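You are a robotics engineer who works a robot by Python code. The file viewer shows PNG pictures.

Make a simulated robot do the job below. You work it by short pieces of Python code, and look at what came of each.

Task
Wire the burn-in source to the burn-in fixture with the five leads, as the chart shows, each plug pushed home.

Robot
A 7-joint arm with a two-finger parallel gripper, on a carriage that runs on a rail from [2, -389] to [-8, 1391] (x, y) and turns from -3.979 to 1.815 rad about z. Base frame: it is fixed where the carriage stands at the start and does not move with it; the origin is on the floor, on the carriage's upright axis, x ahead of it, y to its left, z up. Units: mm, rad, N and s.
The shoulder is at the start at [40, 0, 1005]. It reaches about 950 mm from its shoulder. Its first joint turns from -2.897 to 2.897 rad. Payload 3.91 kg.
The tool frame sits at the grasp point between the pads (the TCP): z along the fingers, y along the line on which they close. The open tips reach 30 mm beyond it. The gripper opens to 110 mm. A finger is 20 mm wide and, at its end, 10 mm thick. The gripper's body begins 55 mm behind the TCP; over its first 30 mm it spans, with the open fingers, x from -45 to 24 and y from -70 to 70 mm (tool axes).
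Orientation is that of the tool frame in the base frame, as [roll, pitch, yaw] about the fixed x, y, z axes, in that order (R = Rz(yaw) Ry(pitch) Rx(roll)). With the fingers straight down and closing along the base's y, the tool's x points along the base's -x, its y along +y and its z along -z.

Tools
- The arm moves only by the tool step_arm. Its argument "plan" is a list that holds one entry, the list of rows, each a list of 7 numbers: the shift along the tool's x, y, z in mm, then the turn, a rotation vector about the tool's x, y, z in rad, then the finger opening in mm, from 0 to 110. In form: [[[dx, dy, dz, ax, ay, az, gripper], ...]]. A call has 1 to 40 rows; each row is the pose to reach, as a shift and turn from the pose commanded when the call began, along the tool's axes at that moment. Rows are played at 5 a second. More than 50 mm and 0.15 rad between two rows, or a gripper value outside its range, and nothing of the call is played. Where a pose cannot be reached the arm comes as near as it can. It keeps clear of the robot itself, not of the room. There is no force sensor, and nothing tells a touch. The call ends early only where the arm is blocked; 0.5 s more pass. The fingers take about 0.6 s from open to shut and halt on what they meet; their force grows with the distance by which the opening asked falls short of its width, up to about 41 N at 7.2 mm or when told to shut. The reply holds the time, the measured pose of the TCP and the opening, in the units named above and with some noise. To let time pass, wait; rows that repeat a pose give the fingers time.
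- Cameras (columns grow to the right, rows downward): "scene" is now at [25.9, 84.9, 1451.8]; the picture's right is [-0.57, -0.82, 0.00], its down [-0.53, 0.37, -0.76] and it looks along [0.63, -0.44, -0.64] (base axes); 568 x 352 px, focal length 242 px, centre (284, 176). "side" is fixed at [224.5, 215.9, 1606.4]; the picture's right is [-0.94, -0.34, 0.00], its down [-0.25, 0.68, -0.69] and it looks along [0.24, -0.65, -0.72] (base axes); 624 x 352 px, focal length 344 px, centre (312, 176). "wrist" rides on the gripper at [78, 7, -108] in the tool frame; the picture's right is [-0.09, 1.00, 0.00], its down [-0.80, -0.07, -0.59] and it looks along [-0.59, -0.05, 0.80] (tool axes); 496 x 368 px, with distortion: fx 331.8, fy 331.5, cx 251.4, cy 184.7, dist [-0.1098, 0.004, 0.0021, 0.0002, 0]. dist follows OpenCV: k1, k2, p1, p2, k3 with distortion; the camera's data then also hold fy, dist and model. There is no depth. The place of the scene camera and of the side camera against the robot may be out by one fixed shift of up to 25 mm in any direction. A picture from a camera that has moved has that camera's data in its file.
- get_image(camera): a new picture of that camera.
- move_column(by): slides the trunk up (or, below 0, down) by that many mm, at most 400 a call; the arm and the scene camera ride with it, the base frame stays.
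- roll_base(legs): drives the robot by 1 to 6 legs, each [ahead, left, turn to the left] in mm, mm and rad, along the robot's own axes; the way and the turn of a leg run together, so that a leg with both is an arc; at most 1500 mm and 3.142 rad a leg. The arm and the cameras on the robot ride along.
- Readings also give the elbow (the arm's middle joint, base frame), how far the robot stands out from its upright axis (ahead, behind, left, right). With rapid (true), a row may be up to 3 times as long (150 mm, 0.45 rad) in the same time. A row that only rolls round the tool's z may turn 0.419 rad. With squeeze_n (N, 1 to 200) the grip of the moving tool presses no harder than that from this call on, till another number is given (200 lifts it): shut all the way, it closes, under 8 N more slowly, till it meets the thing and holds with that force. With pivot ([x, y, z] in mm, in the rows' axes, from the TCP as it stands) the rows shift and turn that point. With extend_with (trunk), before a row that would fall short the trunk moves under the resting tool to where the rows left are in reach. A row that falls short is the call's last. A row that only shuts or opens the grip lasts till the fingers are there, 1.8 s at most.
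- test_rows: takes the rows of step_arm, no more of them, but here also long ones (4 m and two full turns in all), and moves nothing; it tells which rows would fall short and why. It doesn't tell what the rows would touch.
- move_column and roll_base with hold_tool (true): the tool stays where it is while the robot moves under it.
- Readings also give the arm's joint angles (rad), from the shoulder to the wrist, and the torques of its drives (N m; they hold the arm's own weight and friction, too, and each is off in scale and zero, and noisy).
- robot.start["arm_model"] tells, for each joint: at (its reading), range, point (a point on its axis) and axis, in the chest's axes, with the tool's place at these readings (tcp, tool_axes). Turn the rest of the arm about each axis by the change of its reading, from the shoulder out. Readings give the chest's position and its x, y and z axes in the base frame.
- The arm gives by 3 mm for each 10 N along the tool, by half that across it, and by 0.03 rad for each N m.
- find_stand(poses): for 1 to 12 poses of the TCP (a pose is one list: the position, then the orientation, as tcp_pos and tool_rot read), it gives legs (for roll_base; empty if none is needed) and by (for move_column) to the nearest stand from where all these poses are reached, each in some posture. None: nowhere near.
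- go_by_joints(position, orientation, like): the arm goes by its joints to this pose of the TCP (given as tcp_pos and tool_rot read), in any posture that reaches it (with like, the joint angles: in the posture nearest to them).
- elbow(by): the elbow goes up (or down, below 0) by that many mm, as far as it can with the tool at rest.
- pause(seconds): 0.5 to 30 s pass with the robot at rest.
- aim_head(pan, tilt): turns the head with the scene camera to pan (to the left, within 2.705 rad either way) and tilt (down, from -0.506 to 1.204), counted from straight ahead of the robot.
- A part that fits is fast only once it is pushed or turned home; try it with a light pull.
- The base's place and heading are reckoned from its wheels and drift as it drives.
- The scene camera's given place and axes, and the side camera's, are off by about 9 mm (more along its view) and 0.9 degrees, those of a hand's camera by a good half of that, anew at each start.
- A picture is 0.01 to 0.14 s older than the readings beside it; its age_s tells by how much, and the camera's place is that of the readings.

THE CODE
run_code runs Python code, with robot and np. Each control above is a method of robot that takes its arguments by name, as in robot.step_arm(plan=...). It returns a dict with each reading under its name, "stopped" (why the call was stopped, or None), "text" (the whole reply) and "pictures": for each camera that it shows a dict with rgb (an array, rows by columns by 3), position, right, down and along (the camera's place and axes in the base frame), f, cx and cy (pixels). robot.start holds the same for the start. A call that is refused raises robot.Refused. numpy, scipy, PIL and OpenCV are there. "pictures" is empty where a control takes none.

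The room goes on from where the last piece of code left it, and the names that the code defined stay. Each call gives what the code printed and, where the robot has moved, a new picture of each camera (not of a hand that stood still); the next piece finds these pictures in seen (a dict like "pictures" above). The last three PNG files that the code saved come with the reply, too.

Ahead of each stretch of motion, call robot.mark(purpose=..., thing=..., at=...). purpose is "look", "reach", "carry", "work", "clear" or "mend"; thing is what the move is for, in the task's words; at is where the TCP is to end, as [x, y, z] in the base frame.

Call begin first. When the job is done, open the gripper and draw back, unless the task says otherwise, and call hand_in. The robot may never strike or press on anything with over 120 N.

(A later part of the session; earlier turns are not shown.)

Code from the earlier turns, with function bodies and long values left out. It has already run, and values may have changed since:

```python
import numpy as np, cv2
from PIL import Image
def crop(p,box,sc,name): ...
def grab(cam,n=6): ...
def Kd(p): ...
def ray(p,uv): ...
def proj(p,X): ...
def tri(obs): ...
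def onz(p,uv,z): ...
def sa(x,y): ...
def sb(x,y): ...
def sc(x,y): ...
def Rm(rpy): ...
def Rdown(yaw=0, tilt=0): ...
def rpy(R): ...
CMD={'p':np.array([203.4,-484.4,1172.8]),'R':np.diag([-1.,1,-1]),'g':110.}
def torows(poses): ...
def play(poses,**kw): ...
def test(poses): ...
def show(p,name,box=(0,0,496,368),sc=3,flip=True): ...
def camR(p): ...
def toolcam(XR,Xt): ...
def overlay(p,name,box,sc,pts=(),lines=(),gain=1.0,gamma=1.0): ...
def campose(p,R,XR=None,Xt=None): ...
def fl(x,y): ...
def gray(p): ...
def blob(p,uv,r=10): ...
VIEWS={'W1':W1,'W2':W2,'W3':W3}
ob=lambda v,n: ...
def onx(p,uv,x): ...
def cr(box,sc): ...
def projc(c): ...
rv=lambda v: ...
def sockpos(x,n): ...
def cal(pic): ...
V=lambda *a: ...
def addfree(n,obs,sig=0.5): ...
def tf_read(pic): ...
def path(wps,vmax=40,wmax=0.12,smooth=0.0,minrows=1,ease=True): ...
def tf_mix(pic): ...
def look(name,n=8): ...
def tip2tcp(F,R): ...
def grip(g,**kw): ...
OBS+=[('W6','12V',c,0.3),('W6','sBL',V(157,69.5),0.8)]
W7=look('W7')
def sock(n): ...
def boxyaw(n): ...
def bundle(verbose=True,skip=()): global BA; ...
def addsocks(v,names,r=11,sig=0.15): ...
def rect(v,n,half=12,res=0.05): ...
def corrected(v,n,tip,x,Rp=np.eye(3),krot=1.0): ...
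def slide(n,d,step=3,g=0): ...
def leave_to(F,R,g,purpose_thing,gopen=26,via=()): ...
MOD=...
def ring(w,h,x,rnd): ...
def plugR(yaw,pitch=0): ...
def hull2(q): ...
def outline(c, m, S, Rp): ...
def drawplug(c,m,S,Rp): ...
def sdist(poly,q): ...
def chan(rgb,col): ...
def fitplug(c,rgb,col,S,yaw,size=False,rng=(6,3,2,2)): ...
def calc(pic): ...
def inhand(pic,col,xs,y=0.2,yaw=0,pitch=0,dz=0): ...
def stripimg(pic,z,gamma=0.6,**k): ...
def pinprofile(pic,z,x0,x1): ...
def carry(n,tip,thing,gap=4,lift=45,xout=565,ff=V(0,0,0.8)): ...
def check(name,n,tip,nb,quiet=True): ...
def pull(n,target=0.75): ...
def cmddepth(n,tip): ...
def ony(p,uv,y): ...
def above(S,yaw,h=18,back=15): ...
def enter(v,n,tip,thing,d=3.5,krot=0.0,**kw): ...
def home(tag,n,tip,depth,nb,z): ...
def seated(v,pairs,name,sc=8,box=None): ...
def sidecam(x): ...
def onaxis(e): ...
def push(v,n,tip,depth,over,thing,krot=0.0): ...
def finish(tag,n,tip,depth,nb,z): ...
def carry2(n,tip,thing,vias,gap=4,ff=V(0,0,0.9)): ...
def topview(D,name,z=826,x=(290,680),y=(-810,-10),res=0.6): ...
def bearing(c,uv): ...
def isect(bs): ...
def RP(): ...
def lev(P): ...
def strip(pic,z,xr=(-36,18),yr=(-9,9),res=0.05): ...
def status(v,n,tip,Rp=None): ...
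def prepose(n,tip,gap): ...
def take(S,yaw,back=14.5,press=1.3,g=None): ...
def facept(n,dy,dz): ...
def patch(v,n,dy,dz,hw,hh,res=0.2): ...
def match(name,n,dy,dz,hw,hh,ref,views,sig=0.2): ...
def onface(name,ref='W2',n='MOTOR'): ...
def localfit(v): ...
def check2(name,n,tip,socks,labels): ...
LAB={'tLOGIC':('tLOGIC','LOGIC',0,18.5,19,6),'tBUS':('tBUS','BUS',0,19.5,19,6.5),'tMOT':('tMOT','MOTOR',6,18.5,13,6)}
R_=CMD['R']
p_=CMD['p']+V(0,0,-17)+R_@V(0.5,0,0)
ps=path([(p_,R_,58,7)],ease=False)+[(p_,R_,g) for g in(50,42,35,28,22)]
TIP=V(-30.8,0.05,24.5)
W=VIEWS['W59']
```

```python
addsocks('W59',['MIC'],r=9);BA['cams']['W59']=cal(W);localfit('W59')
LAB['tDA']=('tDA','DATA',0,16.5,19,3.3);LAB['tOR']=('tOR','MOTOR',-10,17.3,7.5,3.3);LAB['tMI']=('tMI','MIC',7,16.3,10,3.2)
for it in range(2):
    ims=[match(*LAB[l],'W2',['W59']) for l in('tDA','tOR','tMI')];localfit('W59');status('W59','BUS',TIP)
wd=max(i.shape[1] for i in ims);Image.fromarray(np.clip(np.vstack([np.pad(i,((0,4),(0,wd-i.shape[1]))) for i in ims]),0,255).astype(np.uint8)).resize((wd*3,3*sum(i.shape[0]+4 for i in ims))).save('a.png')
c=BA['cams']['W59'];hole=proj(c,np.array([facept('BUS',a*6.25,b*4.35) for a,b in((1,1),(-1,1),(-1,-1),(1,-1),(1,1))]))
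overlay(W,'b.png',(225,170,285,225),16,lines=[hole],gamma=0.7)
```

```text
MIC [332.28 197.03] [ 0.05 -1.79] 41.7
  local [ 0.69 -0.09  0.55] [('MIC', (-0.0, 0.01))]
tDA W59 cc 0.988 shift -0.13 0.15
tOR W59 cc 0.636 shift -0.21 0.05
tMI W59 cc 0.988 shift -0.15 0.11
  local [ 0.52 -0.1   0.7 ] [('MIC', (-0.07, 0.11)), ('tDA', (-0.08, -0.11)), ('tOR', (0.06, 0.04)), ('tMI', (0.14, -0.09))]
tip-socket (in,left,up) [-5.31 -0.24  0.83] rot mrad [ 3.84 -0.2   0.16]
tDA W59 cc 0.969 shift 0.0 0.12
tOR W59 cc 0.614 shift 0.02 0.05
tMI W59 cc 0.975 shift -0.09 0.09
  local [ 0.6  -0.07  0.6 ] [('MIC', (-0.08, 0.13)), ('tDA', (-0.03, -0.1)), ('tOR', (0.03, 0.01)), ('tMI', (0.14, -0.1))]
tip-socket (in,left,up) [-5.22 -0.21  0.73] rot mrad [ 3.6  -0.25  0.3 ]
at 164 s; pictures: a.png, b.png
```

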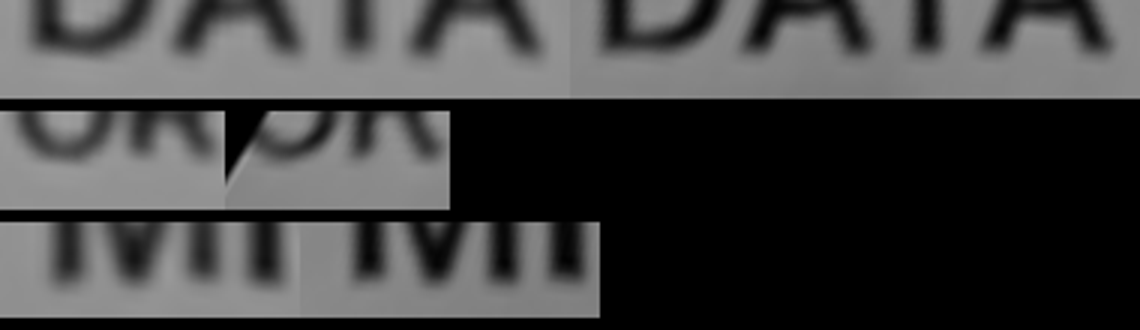

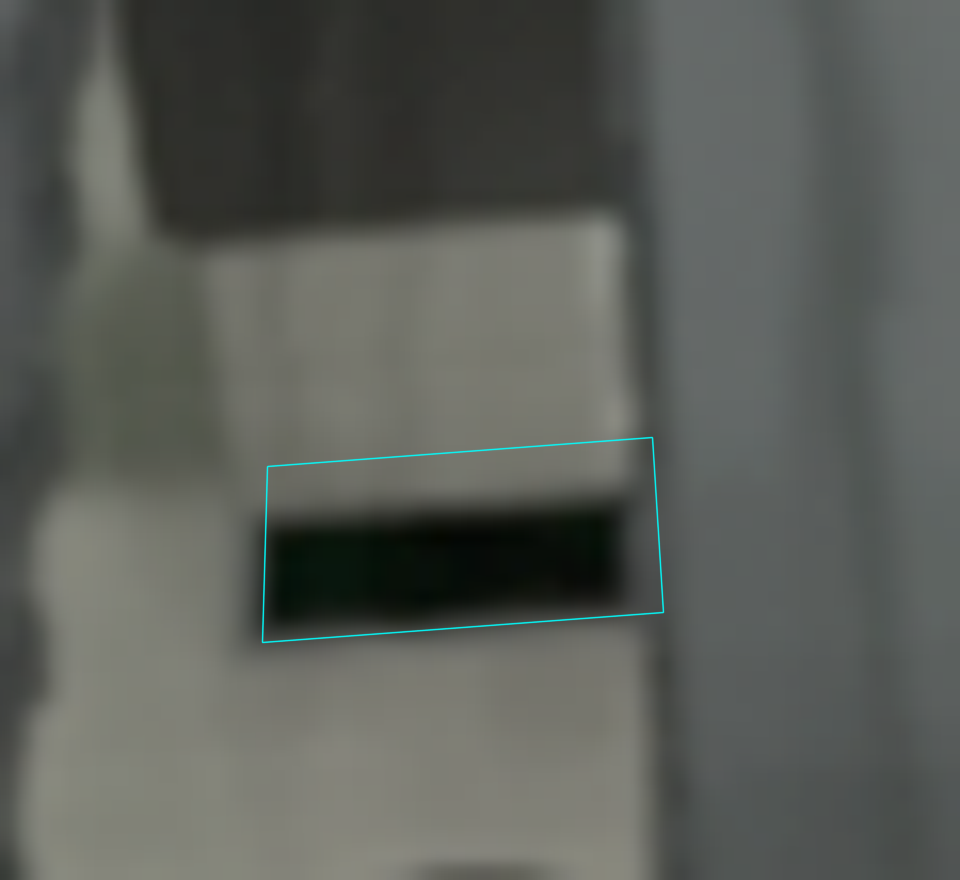

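```python
OBS[:]=[o for o in OBS if not(o[0]=='W59' and o[1]=='tOR')]
LAB['tR']=('tR','MOTOR',-14.5,17.0,4.0,3.2);LAB['tC']=('tC','BUS',-5.0,3.3,3.2,2.4)
ims=[match(*LAB[l],'W2',['W59']) for l in('tR','tC')];localfit('W59');e,w=status('W59','BUS',TIP)
wd=max(i.shape[1] for i in ims);Image.fromarray(np.clip(np.vstack([np.pad(i,((0,4),(0,wd-i.shape[1]))) for i in ims]),0,255).astype(np.uint8)).resize((wd*6,6*sum(i.shape[0]+4 for i in ims))).save('a.png')
print('commanded',rv([0,0,boxyaw('BUS')]).T@(CMD['p']+CMD['R']@TIP-sock('BUS')))
```

```text
tR W59 cc 0.93 shift 0.11 0.08
tC W59 cc 0.988 shift -0.26 -0.12
  local [0.94 0.07 0.27] [('MIC', (-0.19, 0.08)), ('tDA', (0.11, -0.06)), ('tMI', (0.08, -0.08)), ('tR', (0.0, -0.03)), ('tC', (0.14, 0.06))]
tip-socket (in,left,up) [-4.88 -0.07  0.39] rot mrad [ 3.32 -0.22  0.73]
commanded [-4.   0.   1.8]
at 164 s; pictures: a.png
```

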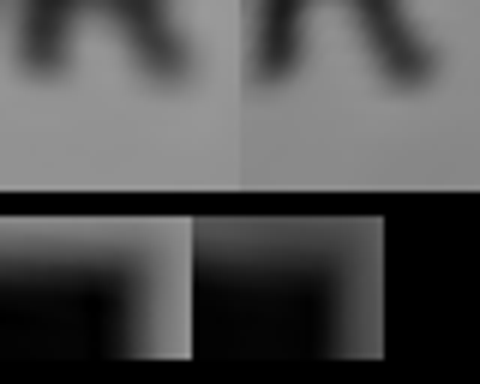

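```python
r=enter('W59','BUS',TIP,"black lead's plug into BUS",d=3.5)
LAB['tDATA']=('tDATA','DATA',0,18.5,19,5.5)
e,w=check2('W60','BUS',TIP,['MIC'],['tDA','tMI'])
Image.fromarray(np.hstack([stripimg(VIEWS[k],20.5) for k in('W59','W60')])).save('b.png')
```

```text
tip-socket (in,left,up) [-4.88 -0.07  0.39] rot mrad [ 3.32 -0.22  0.73]
t 165.0 stopped None tcp [606.3, -655.8, 888.1] err [-3.33 -0.34 -2.65] rot err mrad [2.54 7.02 0.13] open 14.2 
  q [0.48, 0.826, -0.01, 1.251, 0.009, 1.072, -0.494] tau [-1.23, -24.88, -0.42, -9.79, -0.02, -0.58, 0.04] chest [1.0, -361.0, 1005.1]
tDA W60 cc 0.965 shift -0.39 0.13
tMI W60 cc 0.973 shift -0.18 0.1
  local [ 0.02 -0.2   1.03] [('MIC', (-0.1, 0.14)), ('tDA', (0.08, -0.1)), ('tMI', (0.1, -0.12))]
tip-socket (in,left,up) [ 1.66 -0.1  -0.44] rot mrad [2.3  4.61 0.81]
at 165 s; pictures: scene, wrist, side, b.png
```

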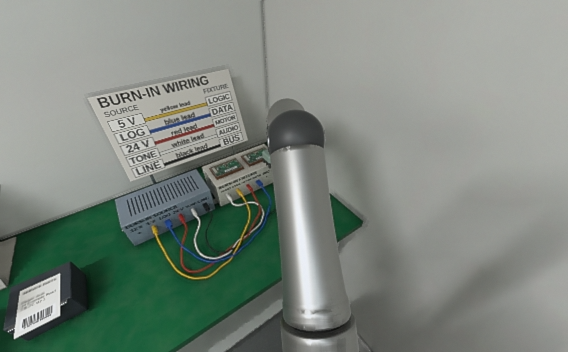

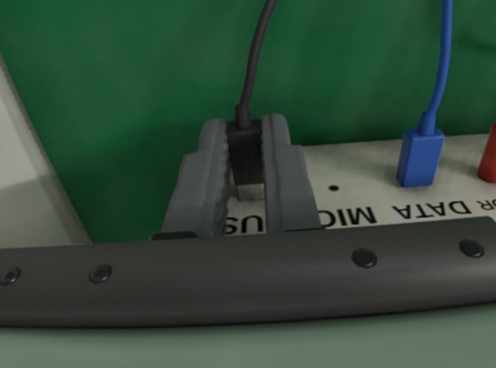

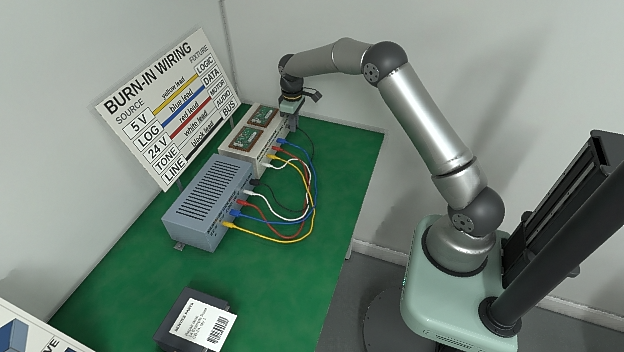

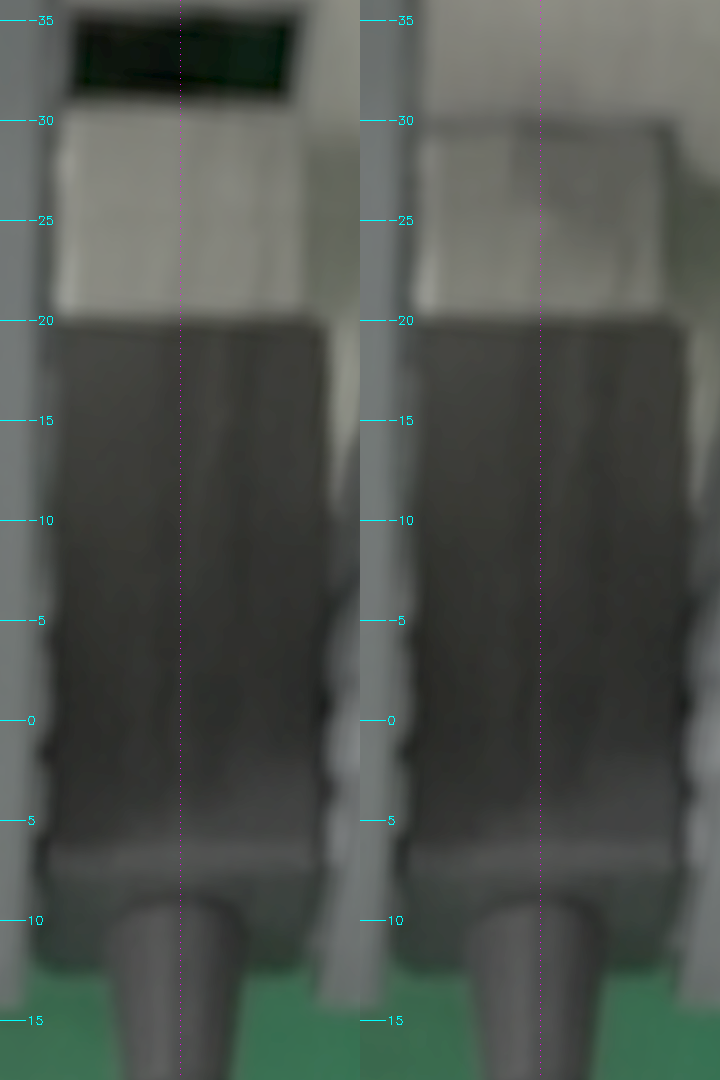

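```python
print(cmddepth('BUS',TIP))
r=slide('BUS',4.5,2.3);e,w=check2('W61','BUS',TIP,['MIC'],['tDA','tMI'])
if e[0]>3.8:
    r=slide('BUS',19.5-cmddepth('BUS',TIP),2.6);e,w=check2('W62','BUS',TIP,['MIC'],['tDA','tMI']);d=onaxis(e)
    if d>11.2 and r['joint torques'][5]<-3.2:
        r=slide('BUS',d-1.3-cmddepth('BUS',TIP),3);e,w=check2('W63','BUS',TIP,['MIC'],['tDA','tMI']);onaxis(e)
Image.fromarray(np.hstack([stripimg(VIEWS[k],20.5) for k in('W61','W62','W63','W14') if k in VIEWS])).save('b.png')
print('left end:');onaxis(status('W14','LINE',V(-26.2,0.2,24.5))[0])
```

```text
4.381672240685528
t 165.7 stopped None tcp [610.0, -655.0, 889.2] err [-4.13  0.42 -1.55] rot err mrad [ 3.55  6.02 -1.87] open 14.2 
  q [0.476, 0.836, -0.01, 1.23, 0.009, 1.082, -0.489] tau [-2.04, -24.14, 0.27, -10.14, 0.32, -1.0, 0.02] chest [3.1, -360.3, 1004.8]
tDA W61 cc 0.98 shift -0.1 0.33
tMI W61 cc 0.99 shift -0.15 0.21
  local [ 0.43 -0.66 -0.25] [('MIC', (-0.09, 0.16)), ('tDA', (-0.01, -0.17)), ('tMI', (0.14, -0.08))]
tip-socket (in,left,up) [ 5.46  0.05 -0.39] rot mrad [ 2.47  5.41 -1.04]
t 166.8 stopped None tcp [616.3, -656.5, 888.7] err [-8.45 -1.15 -2.05] rot err mrad [ 5.47 18.04 -0.91] open 14.2 
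  q [0.471, 0.864, -0.012, 1.18, 0.007, 1.119, -0.485] tau [-3.09, -25.34, 1.97, -14.36, 0.86, -4.14, 0.02] chest [0.3, -361.6, 1005.4]
tDA W62 cc 0.986 shift -0.22 0.3
tMI W62 cc 0.984 shift -0.18 0.26
  local [0.66 0.07 0.55] [('MIC', (-0.09, 0.19)), ('tDA', (0.03, -0.13)), ('tMI', (0.12, -0.17))]
tip-socket (in,left,up) [11.85 -0.14 -0.53] rot mrad [ 5.44 17.26  1.29]
   depth with the plug on the axis 11.49
t 167.8 stopped None tcp [615.8, -656.2, 888.2] err [ 0.36 -0.79 -2.55] rot err mrad [-0.57 -3.   -0.86] open 14.2 
  q [0.475, 0.843, -0.009, 1.216, 0.01, 1.079, -0.487] tau [0.55, -23.9, -0.93, -6.28, -0.25, 1.42, -0.08] chest [3.0, -360.9, 1005.9]
tDA W63 cc 0.986 shift -0.04 0.13
tMI W63 cc 0.979 shift -0.08 0.15
  local [0.52 0.09 0.21] [('MIC', (-0.04, 0.09)), ('tDA', (0.0, -0.04)), ('tMI', (0.07, -0.11))]
tip-socket (in,left,up) [11.82 -0.17 -0.23] rot mrad [-0.56 -5.05 -0.72]
   depth with the plug on the axis 11.66
left end:
tip-socket (in,left,up) [11.79  0.07 -0.18] rot mrad [ 4.64 -2.82 -1.87]
   depth with the plug on the axis 11.67
at 168 s; pictures: scene, wrist, side, b.png
```

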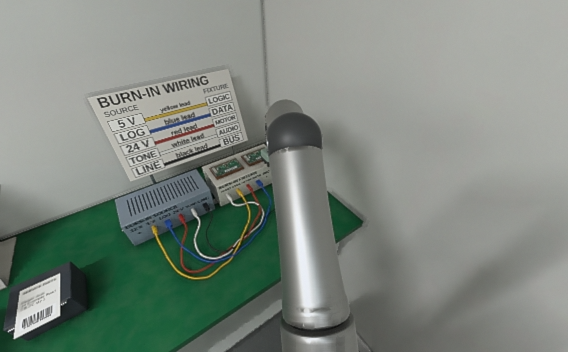

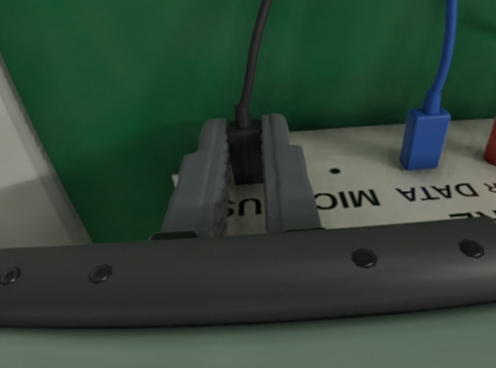

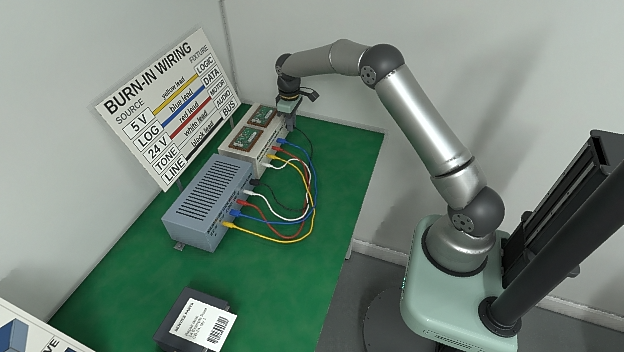

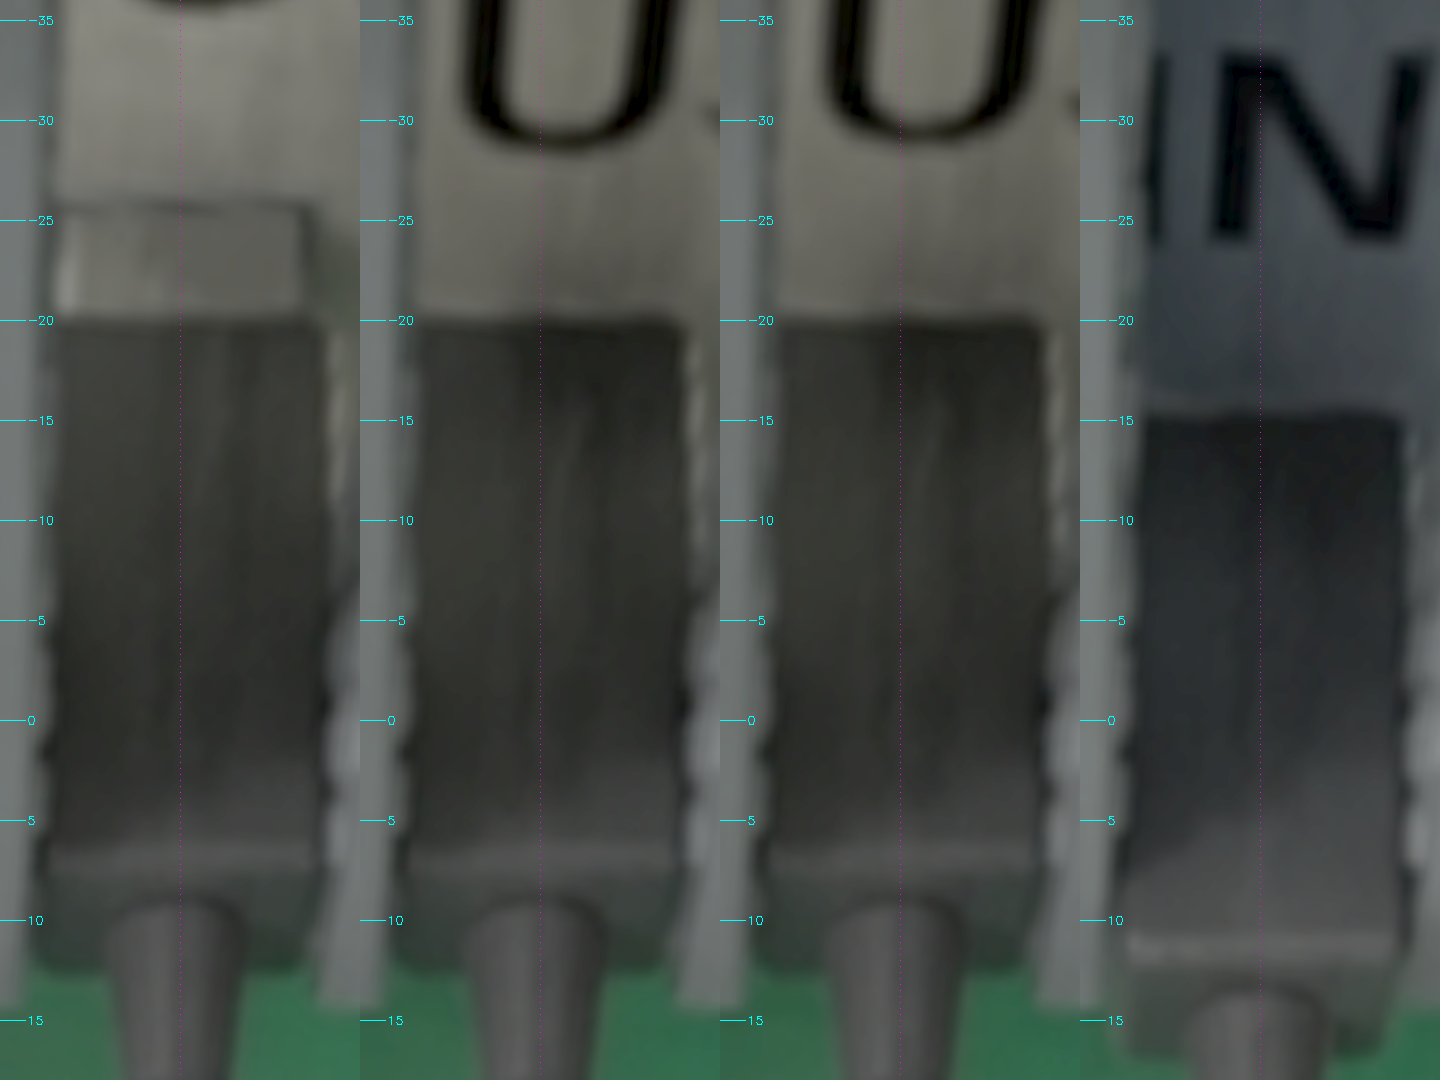

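```python
pe=V(470,-440,1020);Re=Rdown(0,0.6)
robot.mark(purpose="clear",thing="the wired source and fixture",at=list(pe))
grip(24)
p0=CMD['p'];R0=CMD['R']
ps=path([(p0+V(-4,0,24),R0,24,14),(p0+V(-30,15,70),Rdown(0,0.08),24,30),(pe,Re,110)],smooth=1.0);test(ps)
r=play(ps)
W=look('W64');show(W,'a.png',box=(0,0,496,170),sc=3)
D=grab('side',8);overlay(D,'b.png',(150,90,390,345),4,gamma=0.8)
```

```text
t 168.4 stopped None tcp [615.4, -655.9, 890.1] err [-0.04 -0.49 -0.65] rot err mrad [ 4.58  2.03 -1.86] open 24.0 
  q [0.476, 0.841, -0.009, 1.216, 0.012, 1.087, -0.489] tau [-0.1, -23.44, -0.86, -8.3, -0.11, 0.09, -0.01] chest [2.6, -360.7, 1005.9]
every row is in reach
t 171.3 stopped None tcp [469.9, -439.7, 1018.3] err [-0.1  0.3 -1.7] rot err mrad [ 2.98  4.99 -1.57] open 109.9 
  q [0.452, -0.049, 0.194, 2.304, 0.461, 0.339, -0.641] tau [-0.43, -8.67, -1.04, -8.23, -0.07, -0.5, 0.06] chest [2.6, -360.8, 1005.9]
at 171 s; pictures: scene, wrist, side, a.png, b.png
```

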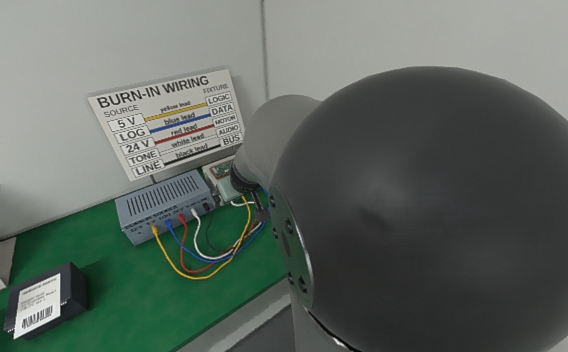

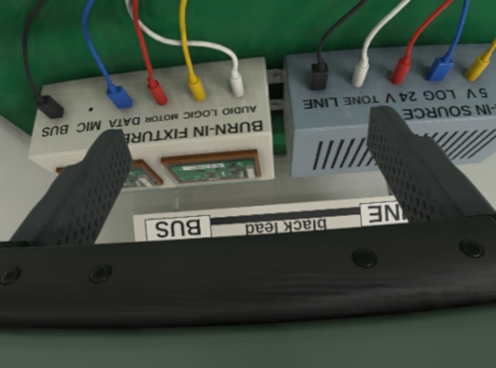

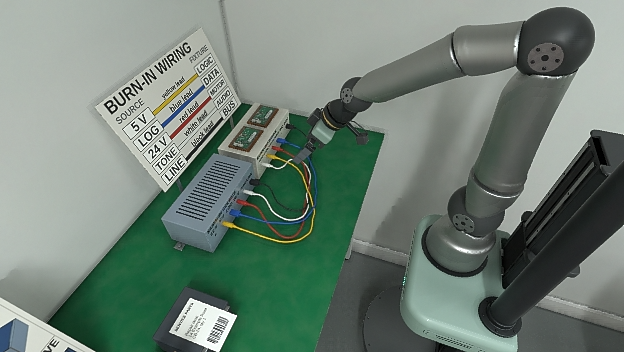

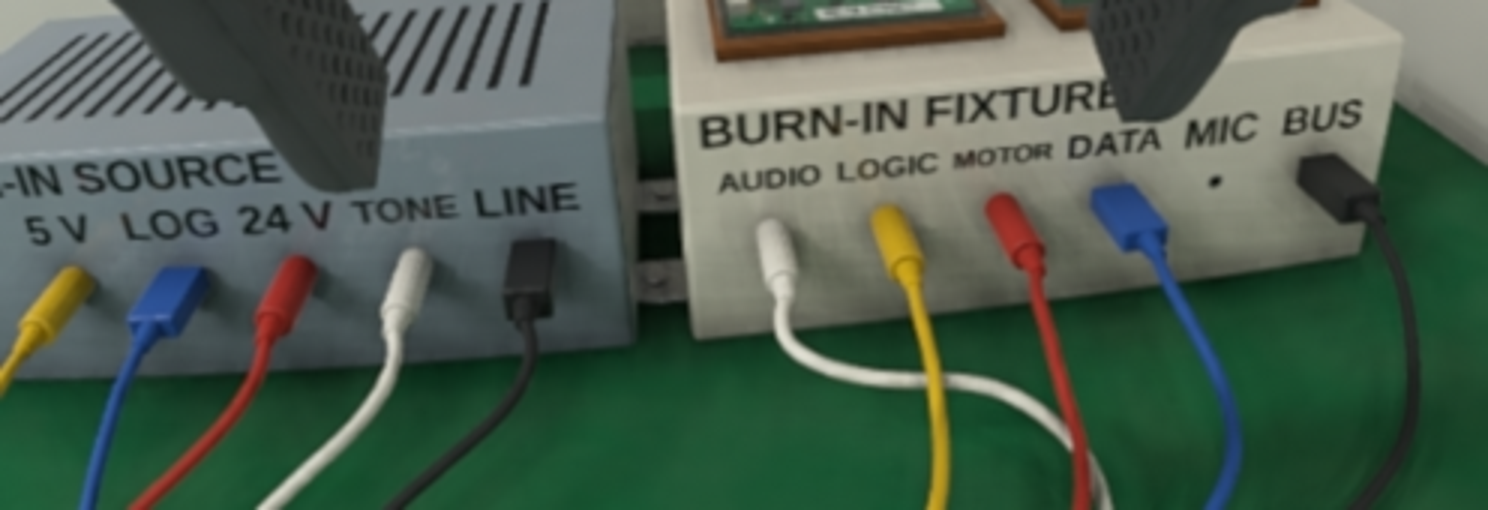

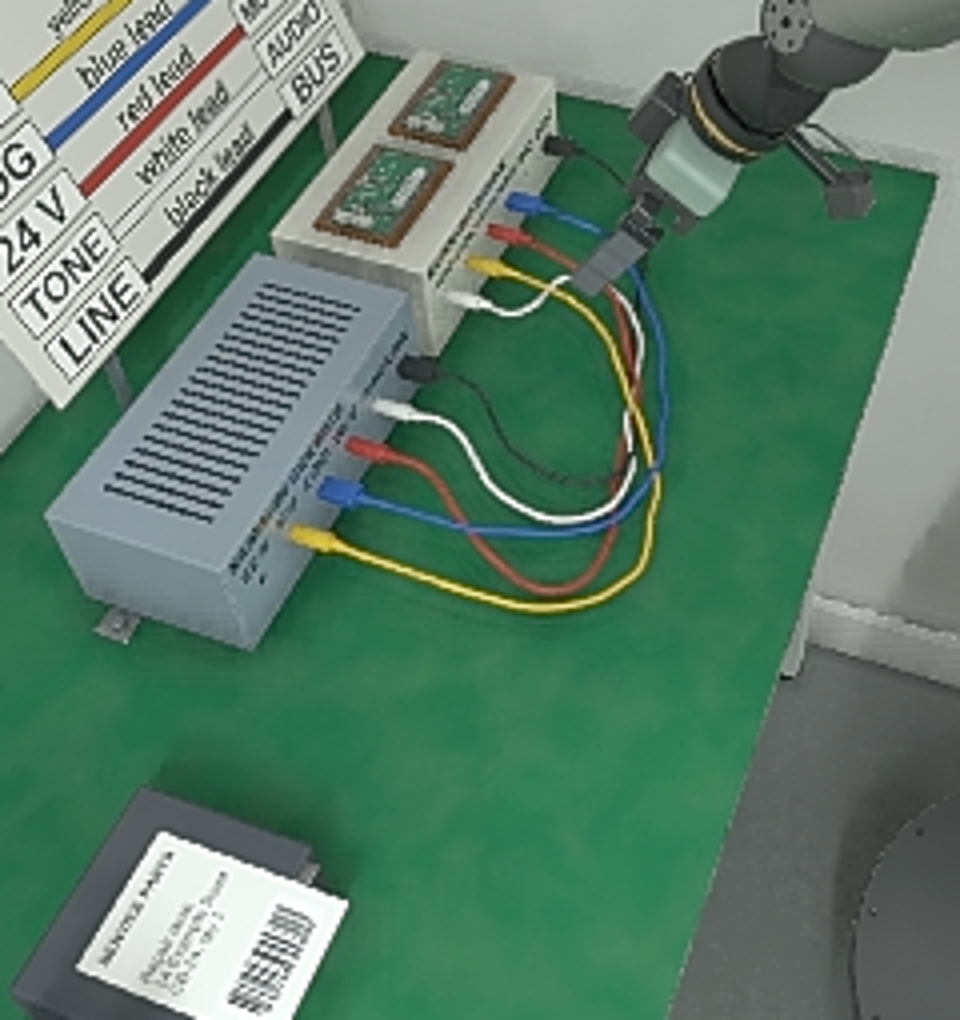

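```python
v='W64';addsocks(v,['MIC'],r=6);BA['cams'][v]=cal(W)
def onface(name,ref=None,n=None):
    ref,n=('W3','24V') if name.startswith('s') else ('W2','MOTOR')
    o,d=ray(BA['cams'][ref],[q[2] for q in OBS if q[0]==ref and q[1]==name][0]);yw=boxyaw(n);nn=V(np.cos(yw),np.sin(yw),0)
    return o+d*((sock(n)-o)@nn)/(d@nn)
localfit(v)
for it in range(2):
    for a in(('tAUD','AUDIO',0,20,19,6),LAB['tLOGIC'],LAB['tBUS']): match(*a,'W2',[v])
    for a in(('sLINE','LINE',0,20,19,7),('sLOG','LOG',0,20,18,7),('s5V','5V',0,20,14,7)): match(*a,'W3',[v])
    localfit(v)
MOD['black']['L']=27
seated(v,[('white','AUDIO'),('yellow','LOGIC'),('red','MOTOR'),('blue','DATA'),('black','BUS')],'a.png',7)
seated(v,[('white','TONE'),('yellow','5V'),('red','24V'),('blue','LOG'),('black','LINE')],'b.png',8)
```

```text
MIC [ 90.39 108.94] [ 1.15 -0.31] 10.7
  local [-0.31 -0.9   0.39] [('MIC', (-0.02, 0.01))]
tAUD W64 cc 0.947 shift 0.05 0.1
tLOGIC W64 cc 0.909 shift 0.09 0.11
tBUS W64 cc 0.95 shift 0.12 0.05
sLINE W64 cc 0.936 shift -0.17 -0.0
sLOG W64 cc 0.957 shift -0.01 0.06
s5V W64 cc 0.946 shift 0.08 -0.03
  local [-0.35 -0.84  0.36] [('MIC', (0.01, 0.05)), ('tAUD', (-0.06, -0.05)), ('tLOGIC', (-0.09, -0.05)), ('tBUS', (-0.03, -0.01)), ('sLINE', (0.17, 0.02)), ('sLOG', (-0.01, -0.03)), ('s5V', (-0.05, 0.05))]
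tAUD W64 cc 0.927 shift 0.05 0.07
tLOGIC W64 cc 0.93 shift 0.08 0.05
tBUS W64 cc 0.951 shift 0.06 -0.01
sLINE W64 cc 0.93 shift -0.16 -0.04
sLOG W64 cc 0.964 shift -0.0 0.03
s5V W64 cc 0.94 shift 0.08 -0.05
  local [-0.35 -0.83  0.37] [('MIC', (0.01, 0.05)), ('tAUD', (-0.05, -0.05)), ('tLOGIC', (-0.08, -0.05)), ('tBUS', (-0.03, -0.0)), ('sLINE', (0.16, 0.02)), ('sLOG', (-0.01, -0.03)), ('s5V', (-0.05, 0.05))]
at 171 s; pictures: a.png, b.png
```

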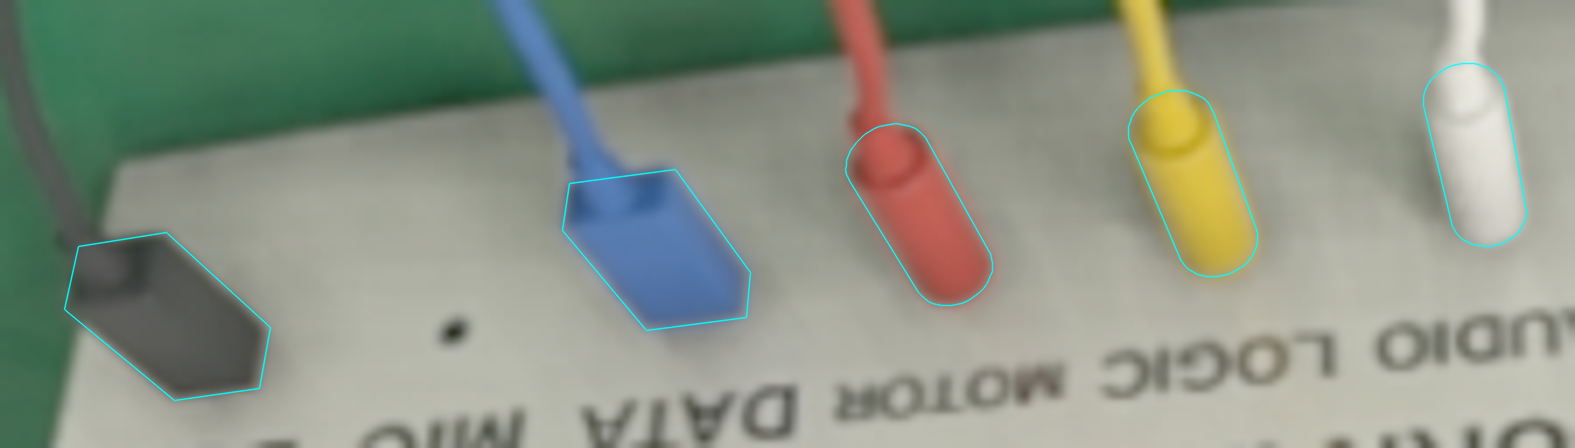

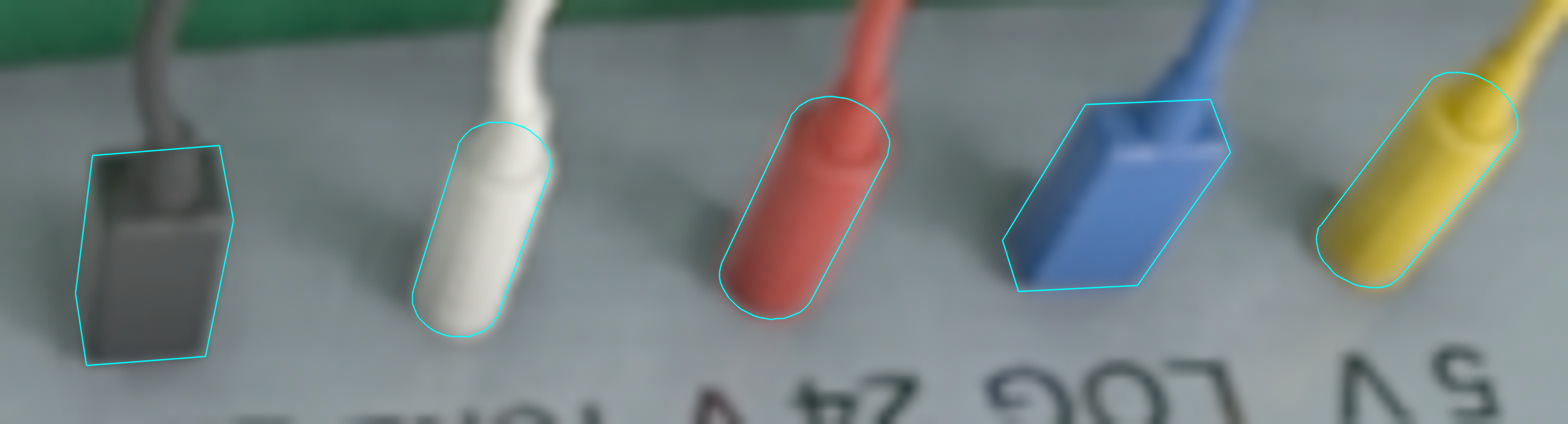

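Request:
hand_in()

```text
Handed in.
```

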